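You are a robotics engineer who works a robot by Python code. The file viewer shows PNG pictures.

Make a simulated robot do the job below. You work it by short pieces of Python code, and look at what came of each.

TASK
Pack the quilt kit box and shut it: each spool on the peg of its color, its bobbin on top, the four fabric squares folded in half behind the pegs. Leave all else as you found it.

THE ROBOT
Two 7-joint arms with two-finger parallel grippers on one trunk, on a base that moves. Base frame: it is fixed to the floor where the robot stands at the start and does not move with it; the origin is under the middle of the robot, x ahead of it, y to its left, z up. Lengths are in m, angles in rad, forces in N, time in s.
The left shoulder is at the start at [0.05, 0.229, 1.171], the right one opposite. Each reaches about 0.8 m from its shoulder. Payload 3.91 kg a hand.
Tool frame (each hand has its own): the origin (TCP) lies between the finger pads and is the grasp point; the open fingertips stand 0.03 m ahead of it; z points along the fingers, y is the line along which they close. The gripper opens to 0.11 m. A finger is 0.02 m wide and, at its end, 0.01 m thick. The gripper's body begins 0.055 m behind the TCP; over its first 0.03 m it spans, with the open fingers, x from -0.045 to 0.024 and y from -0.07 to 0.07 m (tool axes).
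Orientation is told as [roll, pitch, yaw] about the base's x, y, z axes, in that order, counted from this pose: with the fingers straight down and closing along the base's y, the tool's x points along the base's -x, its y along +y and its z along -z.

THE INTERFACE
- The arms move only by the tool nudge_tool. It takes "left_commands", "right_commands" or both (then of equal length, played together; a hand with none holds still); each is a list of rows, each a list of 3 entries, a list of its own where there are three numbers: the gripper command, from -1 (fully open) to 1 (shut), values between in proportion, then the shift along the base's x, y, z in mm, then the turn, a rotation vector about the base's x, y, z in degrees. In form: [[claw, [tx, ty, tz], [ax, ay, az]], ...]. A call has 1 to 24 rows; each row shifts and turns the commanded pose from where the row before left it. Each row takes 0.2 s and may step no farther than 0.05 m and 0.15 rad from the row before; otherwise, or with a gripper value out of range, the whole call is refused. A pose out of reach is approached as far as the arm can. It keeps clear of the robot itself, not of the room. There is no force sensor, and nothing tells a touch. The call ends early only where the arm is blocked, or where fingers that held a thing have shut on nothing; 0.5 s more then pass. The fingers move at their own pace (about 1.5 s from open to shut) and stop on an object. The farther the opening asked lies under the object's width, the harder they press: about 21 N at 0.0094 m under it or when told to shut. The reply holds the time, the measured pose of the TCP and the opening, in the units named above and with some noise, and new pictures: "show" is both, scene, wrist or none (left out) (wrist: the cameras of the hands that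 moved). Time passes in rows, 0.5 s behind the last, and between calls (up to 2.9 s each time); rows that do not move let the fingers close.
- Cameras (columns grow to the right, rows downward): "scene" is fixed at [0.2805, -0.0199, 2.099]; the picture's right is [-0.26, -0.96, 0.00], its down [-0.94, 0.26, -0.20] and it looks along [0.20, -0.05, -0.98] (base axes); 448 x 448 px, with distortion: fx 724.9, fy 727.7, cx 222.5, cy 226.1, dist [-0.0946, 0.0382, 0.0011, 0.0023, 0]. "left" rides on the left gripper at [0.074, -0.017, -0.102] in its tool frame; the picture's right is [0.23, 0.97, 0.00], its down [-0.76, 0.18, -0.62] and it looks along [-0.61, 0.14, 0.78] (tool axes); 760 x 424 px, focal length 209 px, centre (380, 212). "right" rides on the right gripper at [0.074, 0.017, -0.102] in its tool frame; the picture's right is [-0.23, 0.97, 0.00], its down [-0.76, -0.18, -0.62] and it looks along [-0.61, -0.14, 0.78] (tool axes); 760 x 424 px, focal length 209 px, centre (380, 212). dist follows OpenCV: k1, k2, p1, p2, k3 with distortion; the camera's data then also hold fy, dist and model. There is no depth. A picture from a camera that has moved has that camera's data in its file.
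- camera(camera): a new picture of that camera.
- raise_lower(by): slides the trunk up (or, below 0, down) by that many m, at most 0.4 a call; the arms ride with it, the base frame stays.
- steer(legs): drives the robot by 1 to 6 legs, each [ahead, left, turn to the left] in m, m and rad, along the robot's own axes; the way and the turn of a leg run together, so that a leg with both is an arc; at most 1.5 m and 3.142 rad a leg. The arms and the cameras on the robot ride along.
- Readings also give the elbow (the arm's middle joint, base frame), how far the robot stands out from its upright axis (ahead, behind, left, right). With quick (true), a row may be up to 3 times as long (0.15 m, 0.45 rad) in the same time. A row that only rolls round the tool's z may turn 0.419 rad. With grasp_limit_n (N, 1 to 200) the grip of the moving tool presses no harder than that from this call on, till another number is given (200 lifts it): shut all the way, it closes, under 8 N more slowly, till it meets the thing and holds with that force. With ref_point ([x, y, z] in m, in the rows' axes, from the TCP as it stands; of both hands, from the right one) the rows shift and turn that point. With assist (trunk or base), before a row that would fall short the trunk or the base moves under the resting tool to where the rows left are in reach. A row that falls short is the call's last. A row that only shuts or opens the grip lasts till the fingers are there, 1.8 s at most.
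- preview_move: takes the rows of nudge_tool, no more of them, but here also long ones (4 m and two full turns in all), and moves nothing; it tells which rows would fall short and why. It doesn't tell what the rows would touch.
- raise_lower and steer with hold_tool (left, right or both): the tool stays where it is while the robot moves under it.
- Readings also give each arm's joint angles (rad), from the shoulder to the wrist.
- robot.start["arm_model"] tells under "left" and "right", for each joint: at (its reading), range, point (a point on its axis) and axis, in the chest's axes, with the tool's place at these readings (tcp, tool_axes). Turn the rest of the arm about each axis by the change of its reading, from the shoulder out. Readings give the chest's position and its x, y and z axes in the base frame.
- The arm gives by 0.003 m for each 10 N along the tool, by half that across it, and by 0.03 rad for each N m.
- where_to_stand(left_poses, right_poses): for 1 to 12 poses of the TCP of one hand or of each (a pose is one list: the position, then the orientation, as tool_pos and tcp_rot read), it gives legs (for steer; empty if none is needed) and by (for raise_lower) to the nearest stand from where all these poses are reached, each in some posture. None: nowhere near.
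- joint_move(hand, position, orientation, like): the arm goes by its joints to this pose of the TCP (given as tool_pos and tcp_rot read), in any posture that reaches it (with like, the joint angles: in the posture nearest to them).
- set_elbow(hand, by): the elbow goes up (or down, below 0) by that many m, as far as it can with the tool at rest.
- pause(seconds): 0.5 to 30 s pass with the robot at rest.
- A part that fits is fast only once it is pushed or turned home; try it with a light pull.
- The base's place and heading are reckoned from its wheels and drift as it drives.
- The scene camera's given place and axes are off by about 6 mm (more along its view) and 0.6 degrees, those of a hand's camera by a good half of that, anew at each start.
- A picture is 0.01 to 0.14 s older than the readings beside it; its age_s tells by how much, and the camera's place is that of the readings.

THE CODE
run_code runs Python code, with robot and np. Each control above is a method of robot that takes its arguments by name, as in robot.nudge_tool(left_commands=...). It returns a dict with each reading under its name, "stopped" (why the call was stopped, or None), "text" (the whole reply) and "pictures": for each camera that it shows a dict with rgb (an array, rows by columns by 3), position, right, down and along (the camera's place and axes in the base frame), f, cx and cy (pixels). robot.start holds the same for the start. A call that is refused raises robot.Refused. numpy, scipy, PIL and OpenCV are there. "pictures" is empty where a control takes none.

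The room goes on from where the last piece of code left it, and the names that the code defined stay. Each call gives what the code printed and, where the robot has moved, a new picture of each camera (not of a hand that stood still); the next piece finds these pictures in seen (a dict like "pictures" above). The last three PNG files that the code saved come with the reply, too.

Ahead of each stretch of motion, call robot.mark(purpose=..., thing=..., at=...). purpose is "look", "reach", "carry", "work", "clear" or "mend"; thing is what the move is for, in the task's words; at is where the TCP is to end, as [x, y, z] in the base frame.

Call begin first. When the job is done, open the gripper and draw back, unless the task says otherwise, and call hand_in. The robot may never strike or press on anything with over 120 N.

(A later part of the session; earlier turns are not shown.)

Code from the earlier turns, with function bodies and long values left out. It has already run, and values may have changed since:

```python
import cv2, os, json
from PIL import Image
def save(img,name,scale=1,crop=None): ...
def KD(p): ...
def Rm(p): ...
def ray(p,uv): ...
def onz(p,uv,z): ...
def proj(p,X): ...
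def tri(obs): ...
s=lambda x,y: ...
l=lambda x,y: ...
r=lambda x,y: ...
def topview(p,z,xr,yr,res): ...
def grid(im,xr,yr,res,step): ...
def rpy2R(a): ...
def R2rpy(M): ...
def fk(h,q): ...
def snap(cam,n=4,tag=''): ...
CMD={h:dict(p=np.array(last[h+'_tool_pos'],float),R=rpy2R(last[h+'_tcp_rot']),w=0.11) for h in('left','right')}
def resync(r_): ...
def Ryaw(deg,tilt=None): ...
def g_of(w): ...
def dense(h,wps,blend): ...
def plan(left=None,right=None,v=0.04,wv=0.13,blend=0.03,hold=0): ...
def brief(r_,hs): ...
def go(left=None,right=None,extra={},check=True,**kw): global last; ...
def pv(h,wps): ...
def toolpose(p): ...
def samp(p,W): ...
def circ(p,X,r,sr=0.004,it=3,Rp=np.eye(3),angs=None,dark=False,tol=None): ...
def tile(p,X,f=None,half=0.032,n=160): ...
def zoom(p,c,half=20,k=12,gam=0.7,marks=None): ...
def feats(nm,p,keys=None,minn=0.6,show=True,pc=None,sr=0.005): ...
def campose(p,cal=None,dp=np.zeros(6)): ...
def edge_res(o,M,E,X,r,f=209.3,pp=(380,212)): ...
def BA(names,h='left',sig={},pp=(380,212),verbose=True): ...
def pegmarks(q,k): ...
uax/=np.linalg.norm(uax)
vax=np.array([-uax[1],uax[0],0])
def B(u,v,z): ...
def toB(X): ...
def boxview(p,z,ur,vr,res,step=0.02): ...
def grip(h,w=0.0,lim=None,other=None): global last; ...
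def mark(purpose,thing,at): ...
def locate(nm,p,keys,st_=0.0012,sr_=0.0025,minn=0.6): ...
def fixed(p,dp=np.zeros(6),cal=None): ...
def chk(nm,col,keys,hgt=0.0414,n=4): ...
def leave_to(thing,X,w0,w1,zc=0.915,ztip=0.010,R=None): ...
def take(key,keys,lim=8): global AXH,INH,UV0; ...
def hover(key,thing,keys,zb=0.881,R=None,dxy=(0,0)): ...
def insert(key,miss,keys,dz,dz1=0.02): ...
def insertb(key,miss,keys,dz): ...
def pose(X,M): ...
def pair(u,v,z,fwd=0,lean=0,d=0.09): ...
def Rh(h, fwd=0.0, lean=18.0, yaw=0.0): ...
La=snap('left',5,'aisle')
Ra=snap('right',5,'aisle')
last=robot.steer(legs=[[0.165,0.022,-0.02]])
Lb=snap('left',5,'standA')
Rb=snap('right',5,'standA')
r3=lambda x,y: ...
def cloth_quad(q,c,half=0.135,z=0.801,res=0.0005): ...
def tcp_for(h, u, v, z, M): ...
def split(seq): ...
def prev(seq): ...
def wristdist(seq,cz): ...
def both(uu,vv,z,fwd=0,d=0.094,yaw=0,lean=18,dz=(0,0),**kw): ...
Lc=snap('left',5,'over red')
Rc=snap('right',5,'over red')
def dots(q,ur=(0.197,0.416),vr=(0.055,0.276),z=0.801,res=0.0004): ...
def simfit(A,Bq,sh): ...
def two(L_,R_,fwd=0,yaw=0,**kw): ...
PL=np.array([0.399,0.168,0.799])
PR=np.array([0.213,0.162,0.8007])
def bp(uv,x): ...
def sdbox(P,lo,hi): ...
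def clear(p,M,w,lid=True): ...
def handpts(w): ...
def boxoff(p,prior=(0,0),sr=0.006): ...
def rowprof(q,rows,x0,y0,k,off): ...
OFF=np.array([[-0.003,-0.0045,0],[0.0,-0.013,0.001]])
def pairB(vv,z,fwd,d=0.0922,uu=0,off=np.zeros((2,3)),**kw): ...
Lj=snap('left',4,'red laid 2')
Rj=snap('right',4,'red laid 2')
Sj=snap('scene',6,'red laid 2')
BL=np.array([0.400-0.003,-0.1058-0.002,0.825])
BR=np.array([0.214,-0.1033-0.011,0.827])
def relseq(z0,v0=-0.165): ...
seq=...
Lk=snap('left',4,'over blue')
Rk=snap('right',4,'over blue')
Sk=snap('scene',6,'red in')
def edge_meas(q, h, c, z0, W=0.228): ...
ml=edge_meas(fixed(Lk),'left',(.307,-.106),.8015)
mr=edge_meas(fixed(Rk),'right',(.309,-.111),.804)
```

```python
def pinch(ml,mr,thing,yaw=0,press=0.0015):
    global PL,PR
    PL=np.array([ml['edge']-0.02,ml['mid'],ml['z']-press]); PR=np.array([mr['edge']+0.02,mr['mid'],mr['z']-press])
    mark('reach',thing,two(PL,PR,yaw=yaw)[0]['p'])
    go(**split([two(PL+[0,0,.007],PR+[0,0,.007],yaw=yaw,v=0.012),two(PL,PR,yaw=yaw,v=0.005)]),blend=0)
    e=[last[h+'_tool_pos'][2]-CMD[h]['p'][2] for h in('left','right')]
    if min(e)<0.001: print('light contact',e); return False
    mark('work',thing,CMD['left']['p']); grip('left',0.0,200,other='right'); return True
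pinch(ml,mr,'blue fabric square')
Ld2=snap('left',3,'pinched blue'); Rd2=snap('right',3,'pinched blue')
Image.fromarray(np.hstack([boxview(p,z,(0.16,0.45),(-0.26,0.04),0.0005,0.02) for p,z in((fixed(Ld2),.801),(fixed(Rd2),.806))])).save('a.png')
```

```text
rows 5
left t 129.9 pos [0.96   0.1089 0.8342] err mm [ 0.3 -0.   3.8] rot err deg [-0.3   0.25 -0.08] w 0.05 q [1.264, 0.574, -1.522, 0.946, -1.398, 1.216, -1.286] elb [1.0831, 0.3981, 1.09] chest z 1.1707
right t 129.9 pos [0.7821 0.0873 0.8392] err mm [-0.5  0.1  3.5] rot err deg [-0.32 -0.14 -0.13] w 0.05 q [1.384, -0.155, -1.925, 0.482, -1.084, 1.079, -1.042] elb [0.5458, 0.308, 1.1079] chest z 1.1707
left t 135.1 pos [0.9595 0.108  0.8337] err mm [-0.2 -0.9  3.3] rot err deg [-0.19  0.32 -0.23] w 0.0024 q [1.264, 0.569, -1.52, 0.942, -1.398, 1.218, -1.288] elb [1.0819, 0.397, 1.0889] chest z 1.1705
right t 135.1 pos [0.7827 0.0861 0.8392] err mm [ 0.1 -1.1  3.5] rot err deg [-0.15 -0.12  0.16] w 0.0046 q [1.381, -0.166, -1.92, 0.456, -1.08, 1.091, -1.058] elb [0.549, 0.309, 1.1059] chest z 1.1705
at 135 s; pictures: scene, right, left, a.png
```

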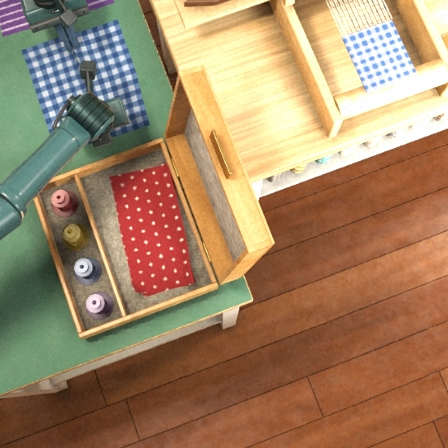

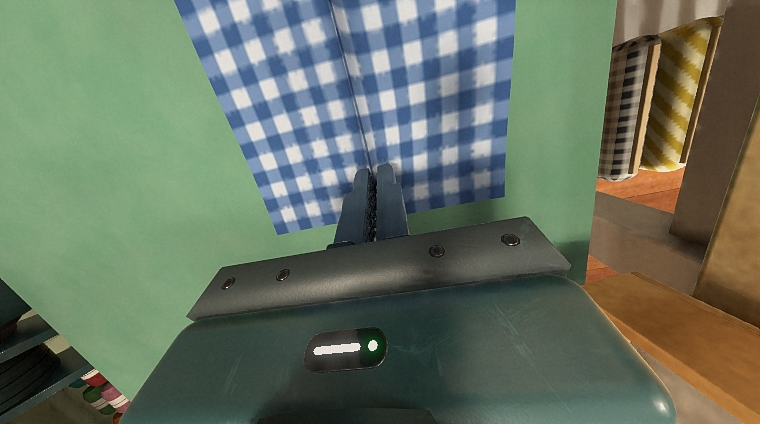

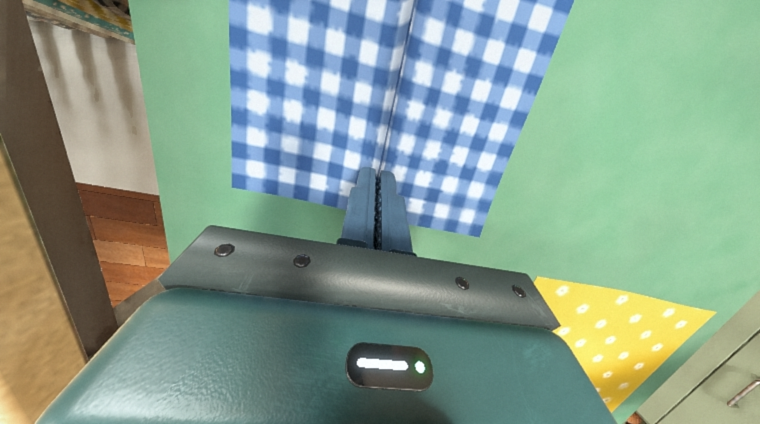

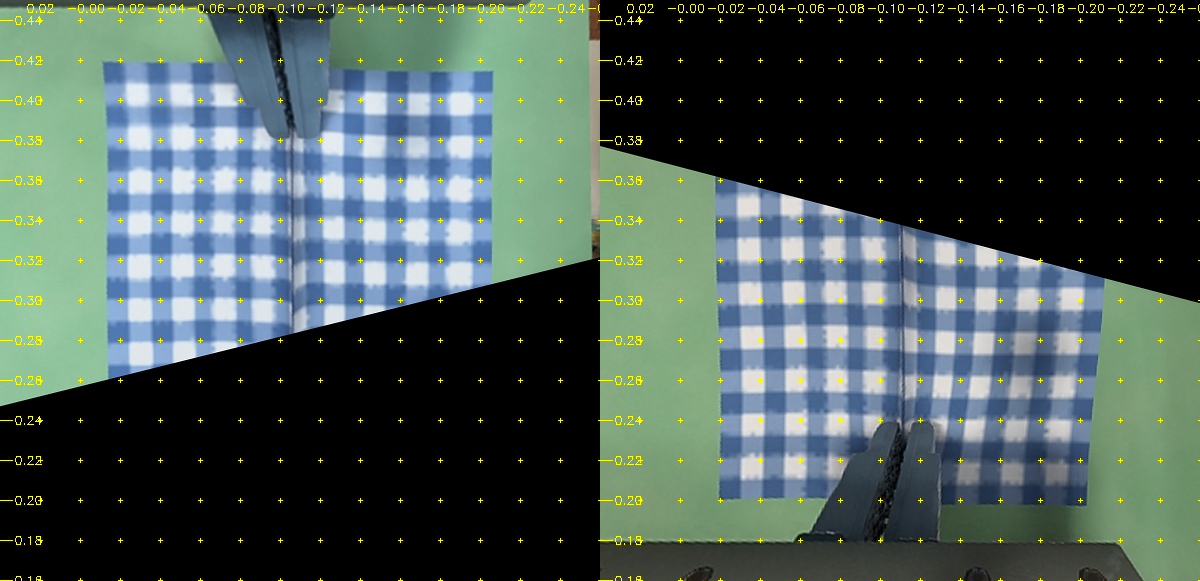

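```python
OFF=np.array([[-0.003,-0.0045,0],[0.0,-0.013,0.005]])
mark('carry','blue fabric square',pairB(-.16,.827,25,off=OFF)[0]['p'])
seq=[two(PL+[0,0,.03],PR+[0,0,.03],v=0.012,b=0.005),two(PL+[0,0.01,.165],PR+[0,0.01,.165],5,v=0.025,b=0.03),pairB(-0.055,0.965,20,d=0.0925,off=OFF,b=0.03),pairB(-0.013,0.957,20,d=0.0925,off=OFF,v=0.012)]
go(**split(seq),v=0.04)
def look(tag):
    return snap('left',3,tag),snap('right',3,tag),snap('scene',5,tag)
Li,Ri,Si=look('blue over slot')
Image.fromarray(np.hstack([zoom(Li,(390,110),110,4,.7),zoom(Ri,(360,110),110,4,.7)])).save('a.png')
Image.fromarray(zoom(Si,(95,235),75,6,.7)).save('b.png')
```

```text
rows 21
left t 139.7 pos [0.642  0.1796 0.9862] err mm [ 0.2  0.4 -0.5] rot err deg [-0.36  0.03 -0.14] w 0.0021 q [1.574, 0.206, -1.618, 1.63, -1.88, 1.164, -0.138] elb [0.98, 0.3389, 1.17] chest z 1.1693
right t 139.7 pos [0.4618 0.1528 0.9921] err mm [-0.1 -0.9  0.4] rot err deg [0.12 0.35 0.23] w 0.002 q [1.99, 1.1, -2.115, 1.881, -1.419, 0.897, -0.922] elb [0.198, 0.424, 1.223] chest z 1.1693
at 140 s; pictures: scene, right, left, a.png, b.png
```

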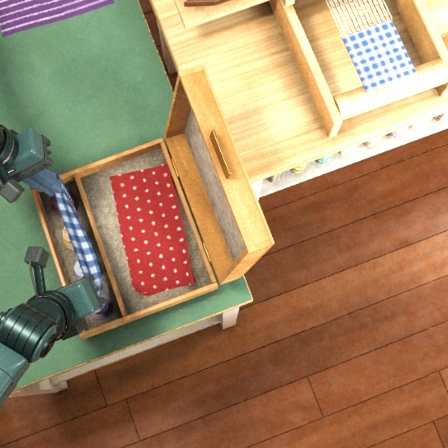

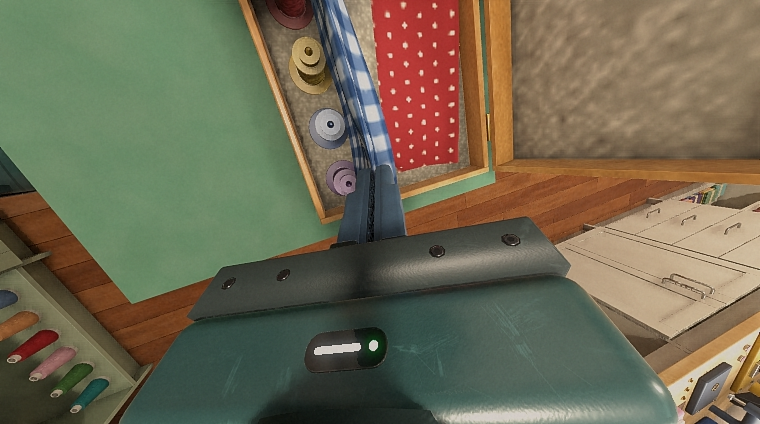

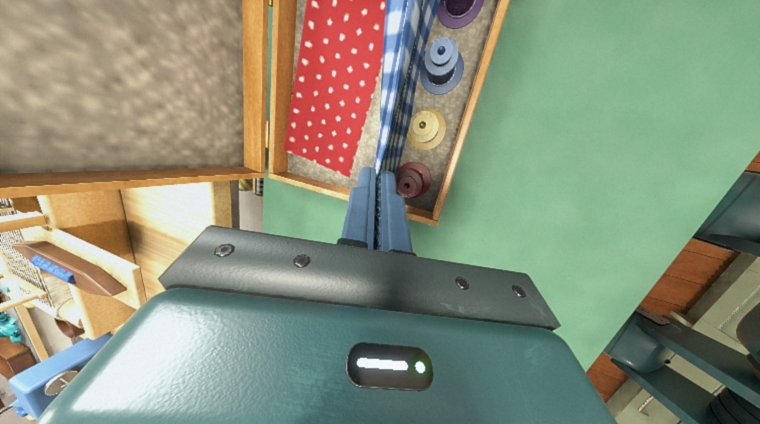

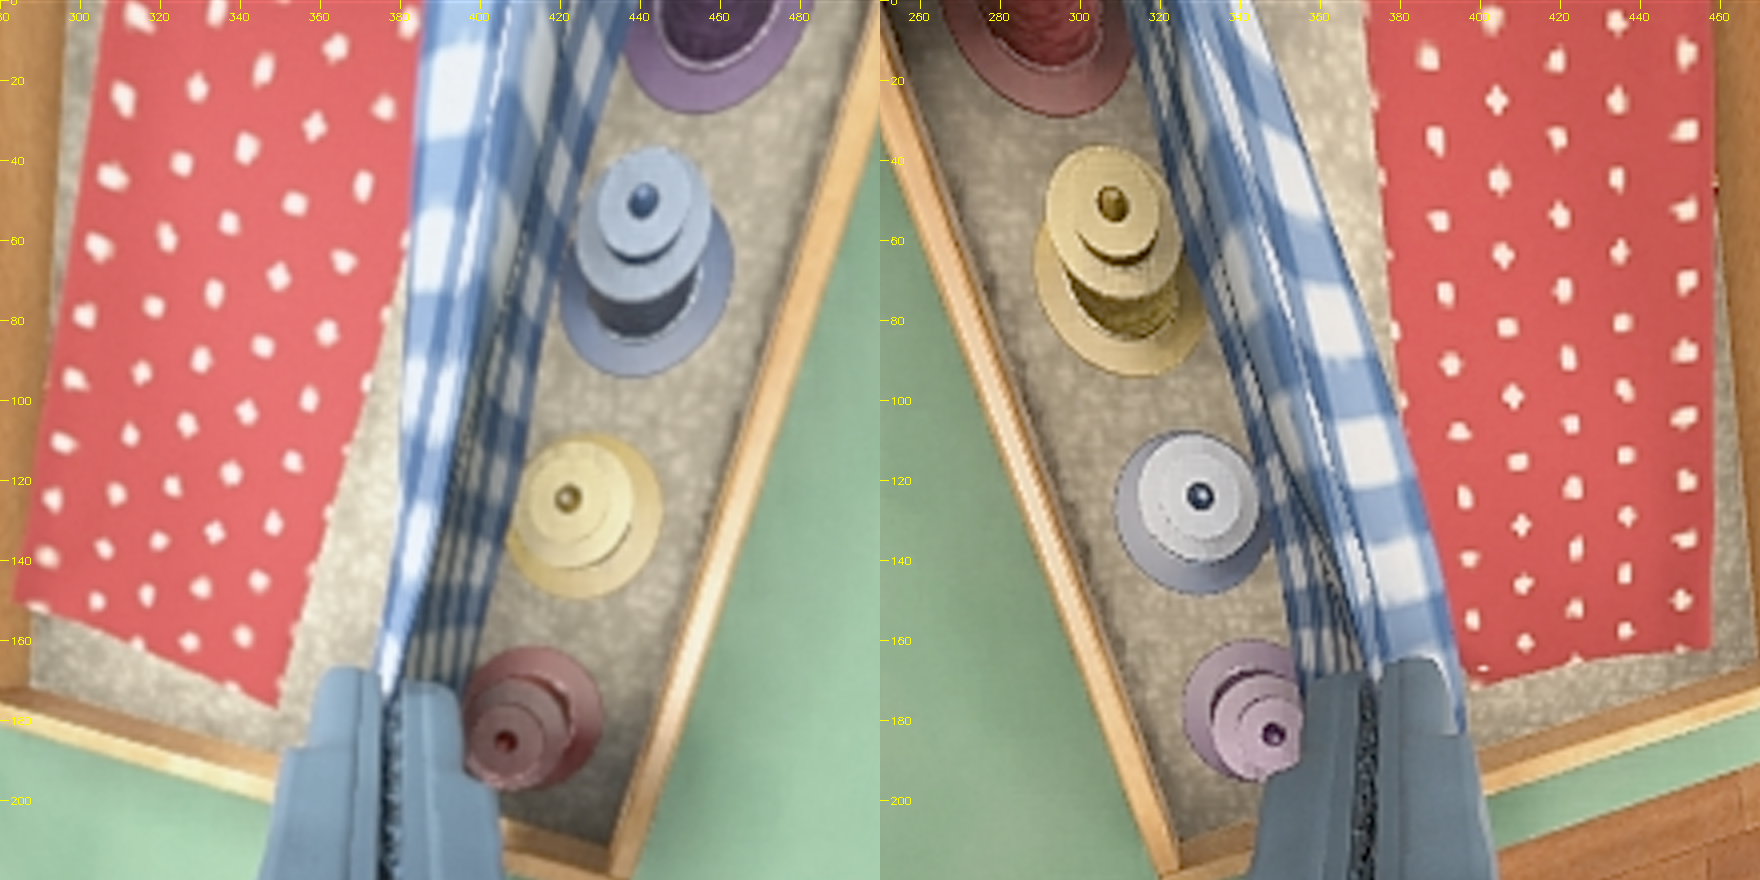

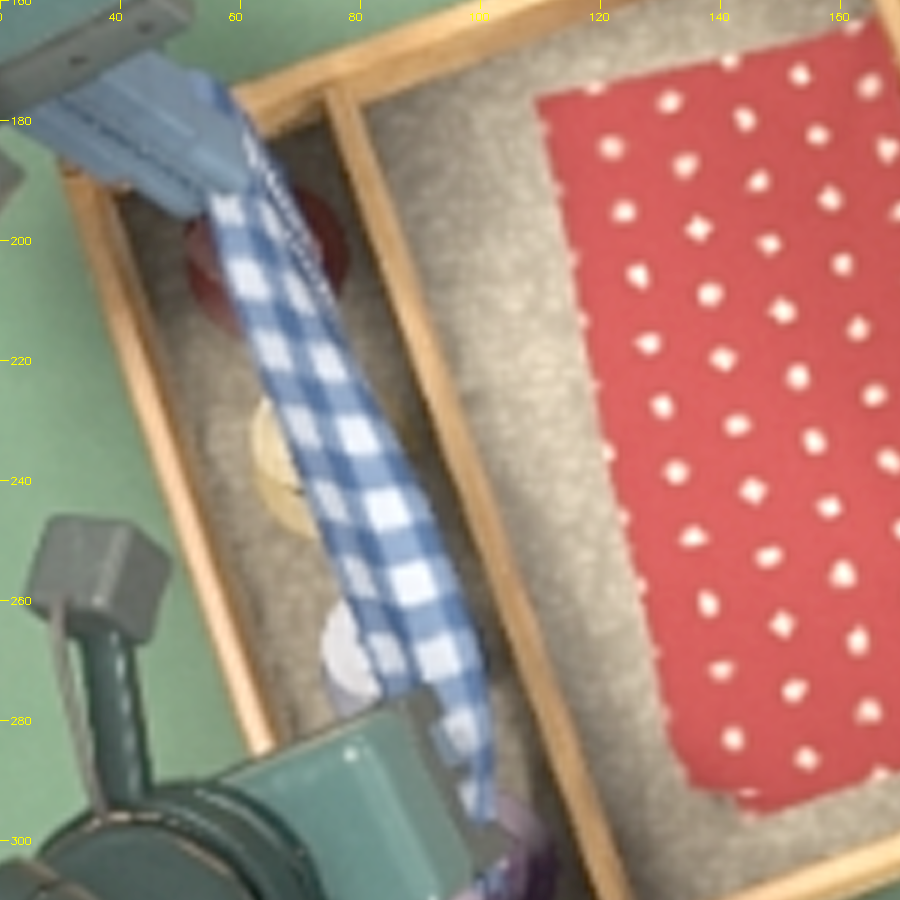

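```python
def laydown(z,ve=-0.16,v0=-0.013,d=0.0925,tilt=25):
    k=dict(d=d,off=OFF)
    seq=[pairB(v0,0.932,20,v=0.01,**k),pairB(-0.032,0.914,21,v=0.012,**k),pairB(-0.075,0.882,22,v=0.018,**k),pairB(-0.122,max(0.851,z+0.018),24,v=0.018,**k),pairB(ve,z,tilt,v=0.014,**k)]
    go(**split(seq),blend=0.008)
laydown(0.827,v0=-0.014)
Lj,Rj,Sj=look('blue laid')
Image.fromarray(np.hstack([boxview(p,z,(-0.17,0.17),(-0.25,0.07),0.0005,0.02) for p,z in((fixed(Lj),.817),(fixed(Rj),.822))])).save('a.png')
Image.fromarray(zoom(Sj,(145,232),80,6,1.0)).save('b.png')
```

```text
rows 15
left t 143.5 pos [0.6543 0.0351 0.8551] err mm [-1.1 -0.2 -0.6] rot err deg [ 0.33  0.11 -0.24] w 0.0021 q [1.309, -0.079, -1.648, 0.747, -1.833, 0.826, -0.737] elb [0.8921, 0.341, 1.09] chest z 1.1703
right t 143.5 pos [0.4758 0.0095 0.8612] err mm [ 0.4 -0.3  0.5] rot err deg [0.05 0.   0.31] w 0.002 q [1.497, 0.688, -1.965, 1.117, -1.213, 0.644, -1.368] elb [0.294, 0.3301, 1.144] chest z 1.1703
at 144 s; pictures: scene, right, left, a.png, b.png
```

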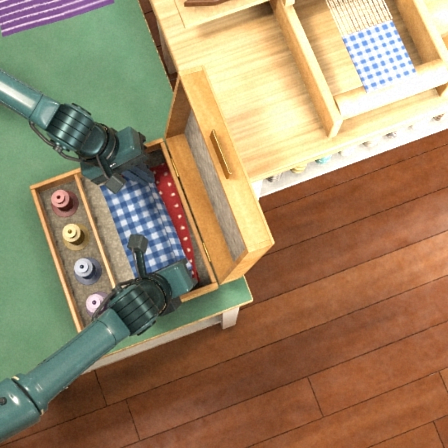

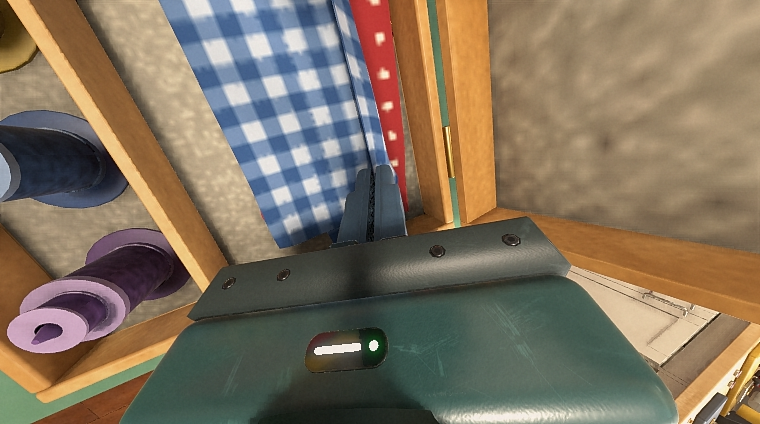

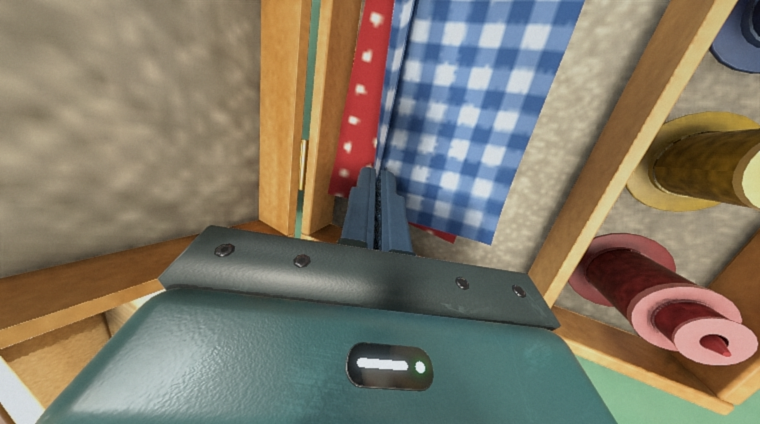

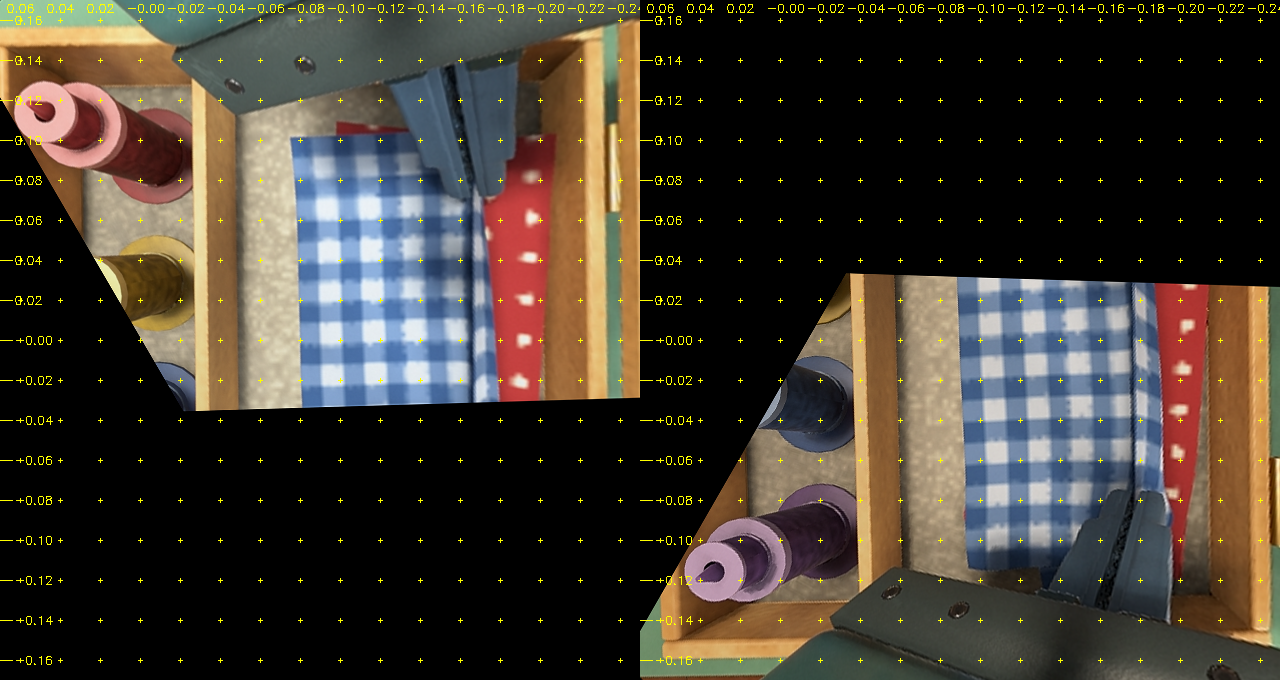

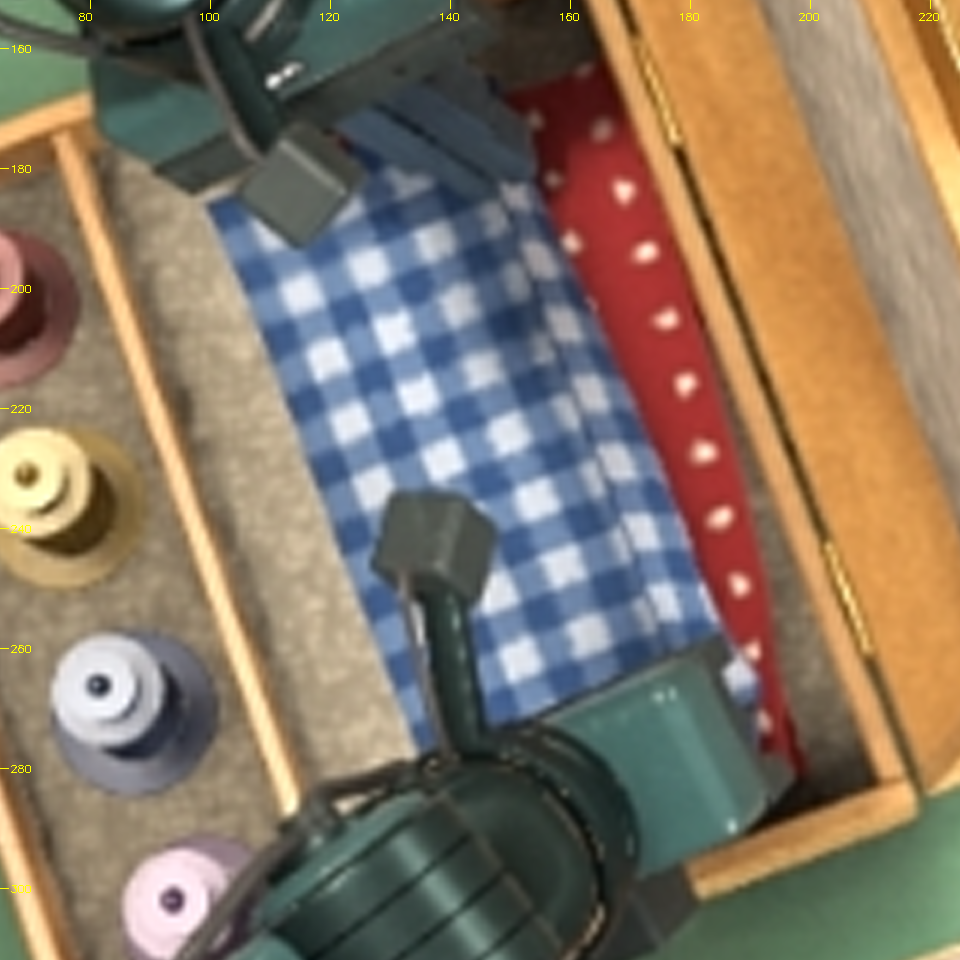

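```python
YC=np.array([0.572,0.172])
seq=[pairB(-0.13,0.91,15,uu=0.05,off=OFF),both(0.4,0.1,.92),both(*YC,.89),both(*YC,.80),both(*YC,.97)]
prev(seq); wristdist(seq,1.17)
out=[]
for nm,q in(('La',fixed(La)),('Lb',fixed(Lb)),('Ra',fixed(Ra)),('Rb',fixed(Rb))):
    out.append(boxview(q,0.801,(0.42,0.72),(-0.26,0.32),0.00065,0.02))
Image.fromarray(np.vstack([np.hstack(out[:2]),np.hstack(out[2:])])).save('a.png')
```

```text
right hand would fall short: row 3, 4, 5 (row 3: joint 2 at its end (1 is at the shoulder); short by 0.041 m and 0.0 rad; no clear posture reaches the last pose from here; it does with the base -0.071 m ahead and 0.071 to the left and the trunk moved by -0.15; with assist the robot looks for a place from which the rows are in reach)
[0.548, 0.519]
[0.365, 0.451]
[0.422, 0.548]
[0.445, 0.567]
[0.416, 0.544]
at 144 s; pictures: scene, a.png
```

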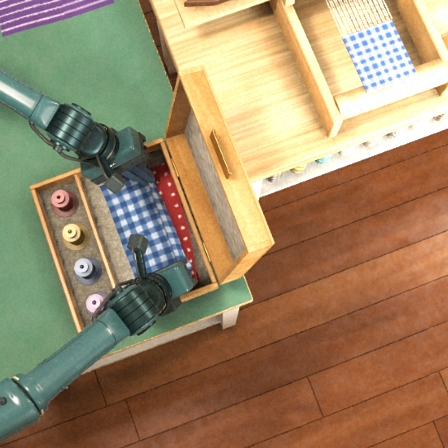

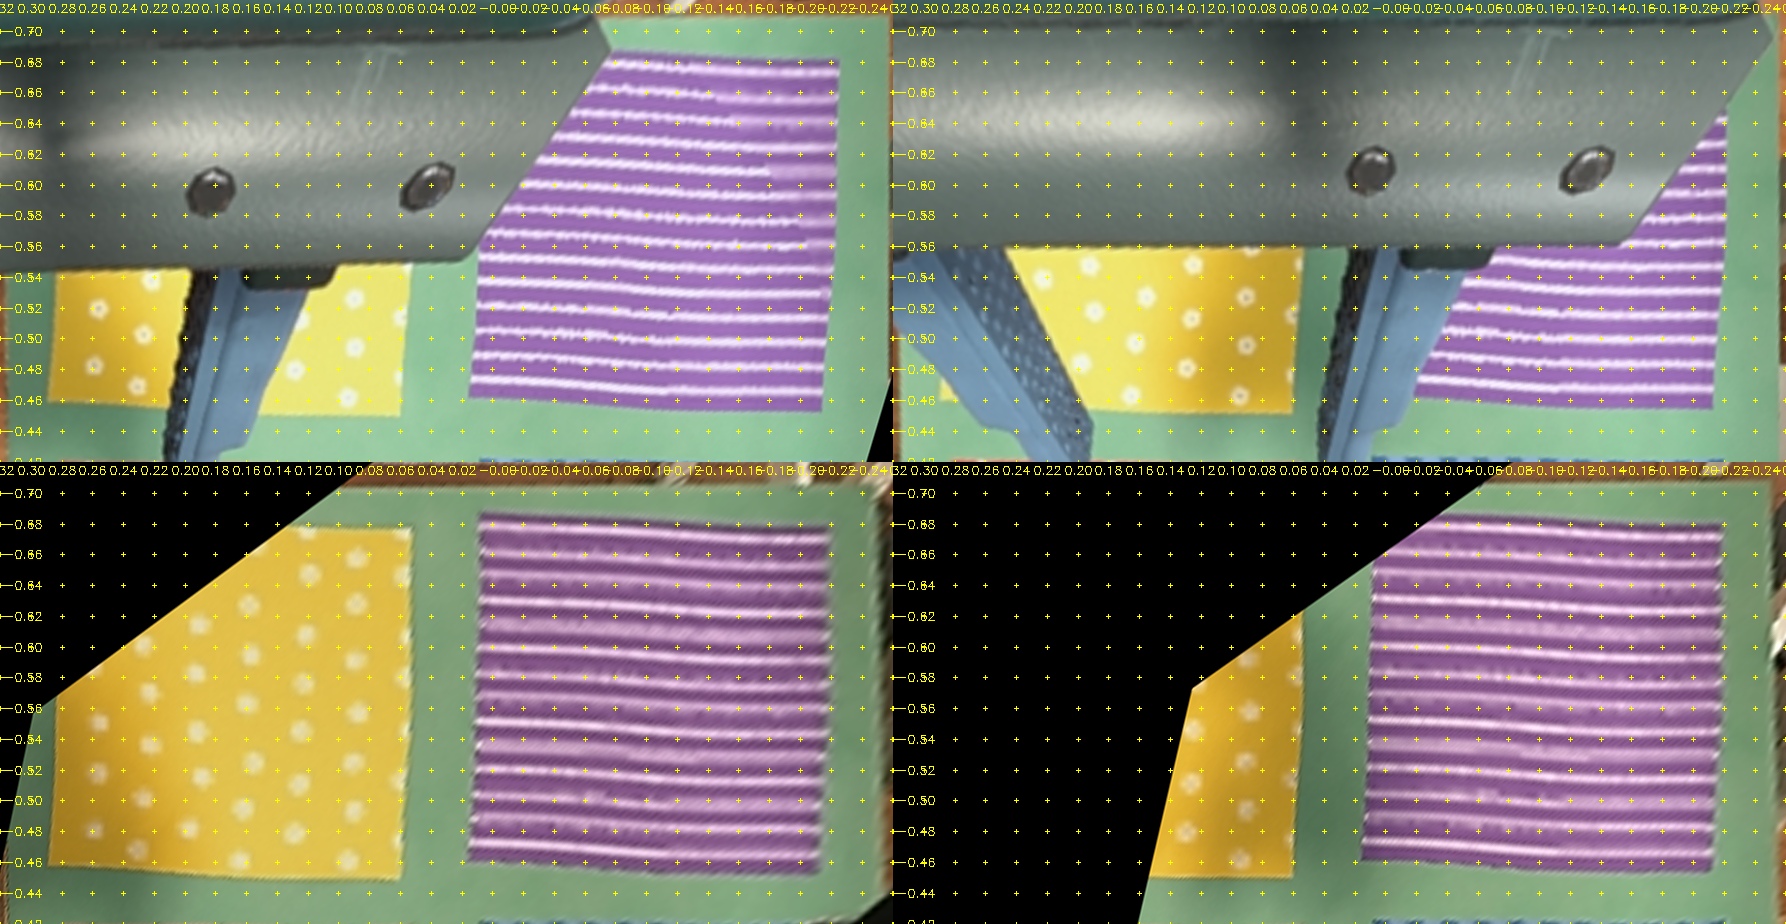

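```python
mark('clear','blue fabric square',pairB(-.169,.87,25,off=OFF)[0]['p'])
grip('left',0.02,other='right')
def relseq(z0,v0,back=0.009,tilt=25):
    return [pairB(v0-back,z0+0.006,tilt,off=OFF,v=0.012,b=0.004),pairB(v0-back,z0+0.04,tilt,off=OFF,v=0.02,b=0.012)]
seq=relseq(0.827,-0.16)+[pairB(-0.10,0.925,15,uu=0.06,off=OFF,v=0.03),both(0.308,0.166,0.89,yaw=-2,w=0.05)]
mark('reach','yellow fabric square',both(0.568,0.17,0.80)[0]['p'])
go(**split(seq),blend=0.04)
Sk=snap('scene',6,'blue in'); Image.fromarray(zoom(Sk,(145,232),80,6,1.0)).save('b.png')
def step(du,dv=0.0):
    global last
    hd=last['robot x, y, heading'][2]; d=du*uax+dv*vax
    last=robot.steer(legs=[[float(d[0]*np.cos(hd)+d[1]*np.sin(hd)),float(-d[0]*np.sin(hd)+d[1]*np.cos(hd)),0.0]])
    resync(last); print(last['text'].split('chest axes')[1][60:],'| base',toB(np.array(last['chest position'])),last['robot x, y, heading'])
print(toB(np.array(last['chest position'])))
step(0.26)
Lm=snap('left',4,'over yellow high'); Rm_=snap('right',4,'over yellow high')
Image.fromarray(np.hstack([boxview(p,z,(0.42,0.72),(0.02,0.32),0.0005,0.02) for p,z in((fixed(Lm),.801),(fixed(Rm_),.803))])).save('a.png')
```

```text
left t 144.5 pos [0.6555 0.035  0.855 ] err mm [ 0.1 -0.3 -0.7] rot err deg [-0.27  0.25 -0.29] w 0.0202 q [1.309, -0.068, -1.653, 0.764, -1.845, 0.815, -0.723] elb [0.895, 0.341, 1.0892] chest z 1.1703
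right t 144.5 pos [0.4745 0.0093 0.8608] err mm [-0.9 -0.5  0.1] rot err deg [0.05 0.   0.2 ] w 0.0199 q [1.496, 0.689, -1.962, 1.114, -1.21, 0.646, -1.374] elb [0.2929, 0.3301, 1.144] chest z 1.1703
rows 17
left t 148.4 pos [0.9374 0.3778 0.9211] err mm [ 0.4  0.7 -0.5] rot err deg [-0.28  0.2   0.09] w 0.0511 q [1.401, 1.353, -1.656, 2.313, -1.571, 1.155, -0.686] elb [1.212, 0.5849, 1.1532] chest z 1.1696
right t 148.4 pos [0.749  0.3663 0.9222] err mm [-0.8  0.2  0.6] rot err deg [-0.22  0.05 -0.04] w 0.0489 q [1.897, 0.18, -2.093, 2.089, -1.625, 0.723, 0.354] elb [0.442, 0.2988, 1.2591] chest z 1.1696
[0.1674 0.4776 1.1696]
 1.0]]
stopped in leg 1: the robot was blocked (the scanner: something stands in the base's way); the commanded pose is now the measured one | base [0.4025 0.4776 1.1696] [0.9078, 0.6945, -1.476]
at 155 s; pictures: scene, right, left, b.png, a.png
```

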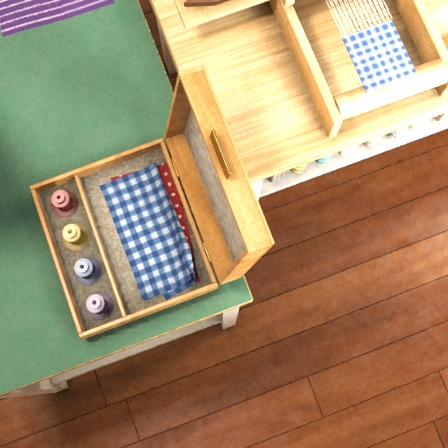

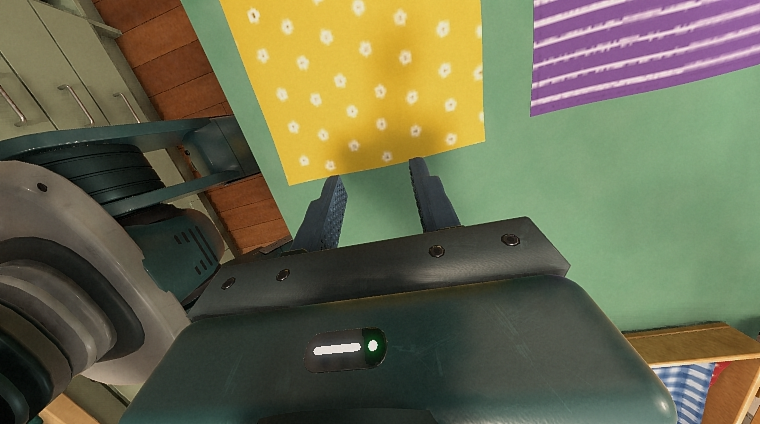

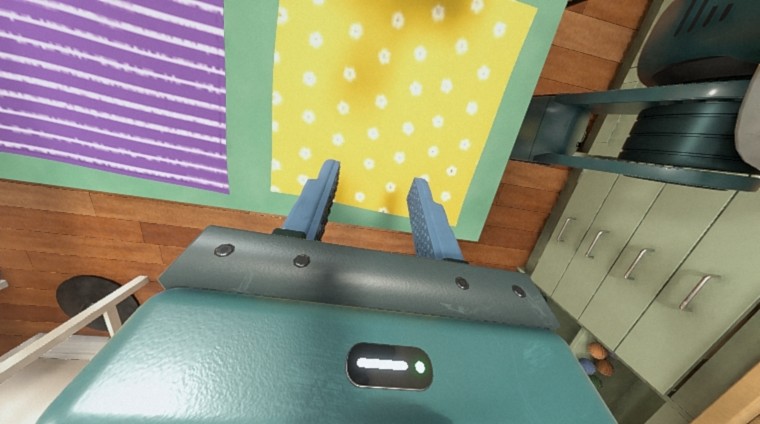

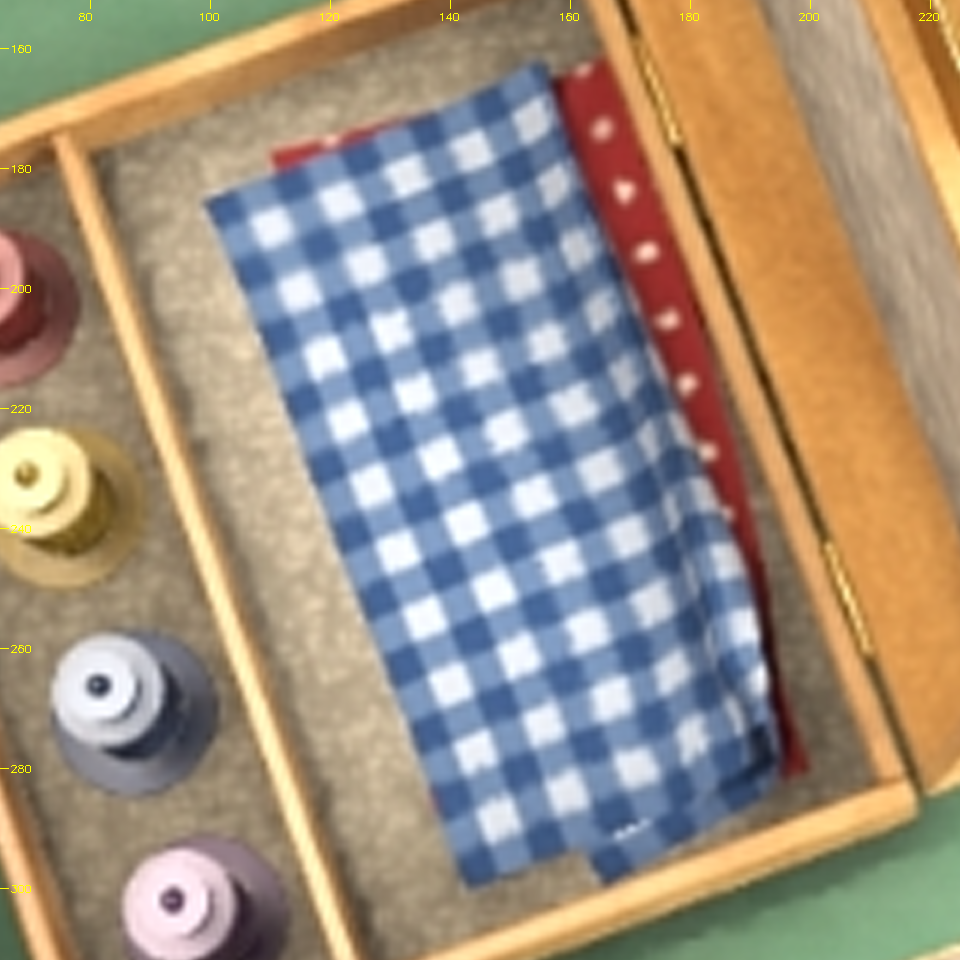

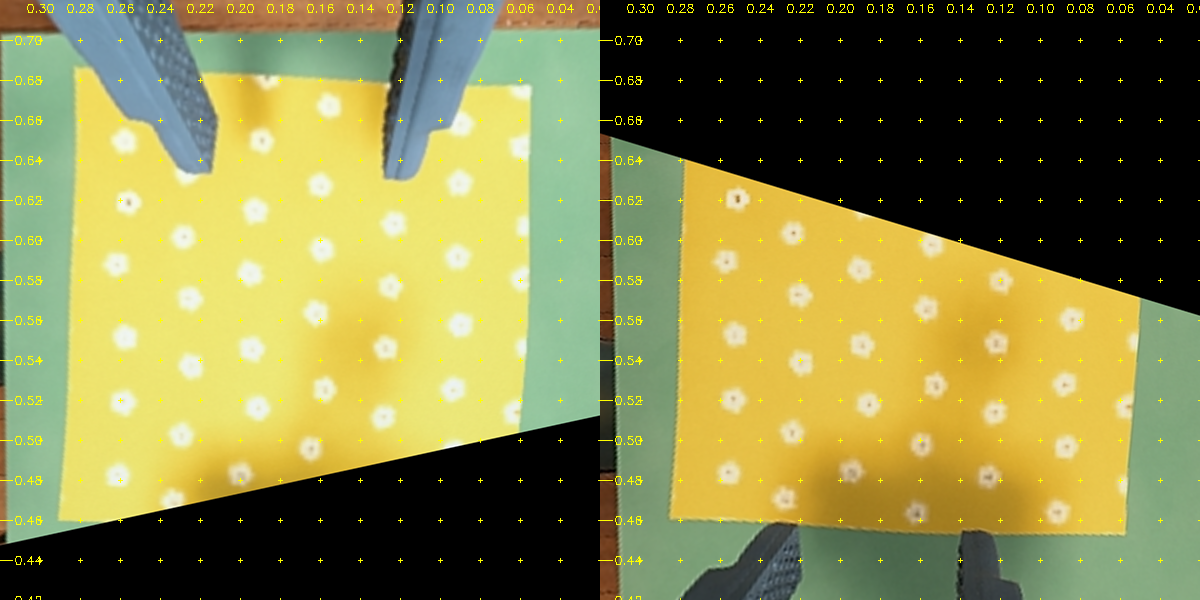

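```python
Sk2=snap('scene',16,'blue in')
Image.fromarray(np.hstack([zoom(Sk2,(168,275),38,12,0.9),zoom(Sk2,(135,190),38,12,0.9)])).save('a.png')
Image.fromarray(np.hstack([zoom(Rj,(330,190),90,5,0.6),zoom(Lj,(420,190),90,5,0.7)])).save('b.png')
Image.fromarray(np.hstack([zoom(Rd2,(372,150),70,6,0.7),zoom(Ld2,(380,150),70,6,0.9)])).save('c.png')
```

```text
at 155 s; pictures: a.png, b.png, c.png
```

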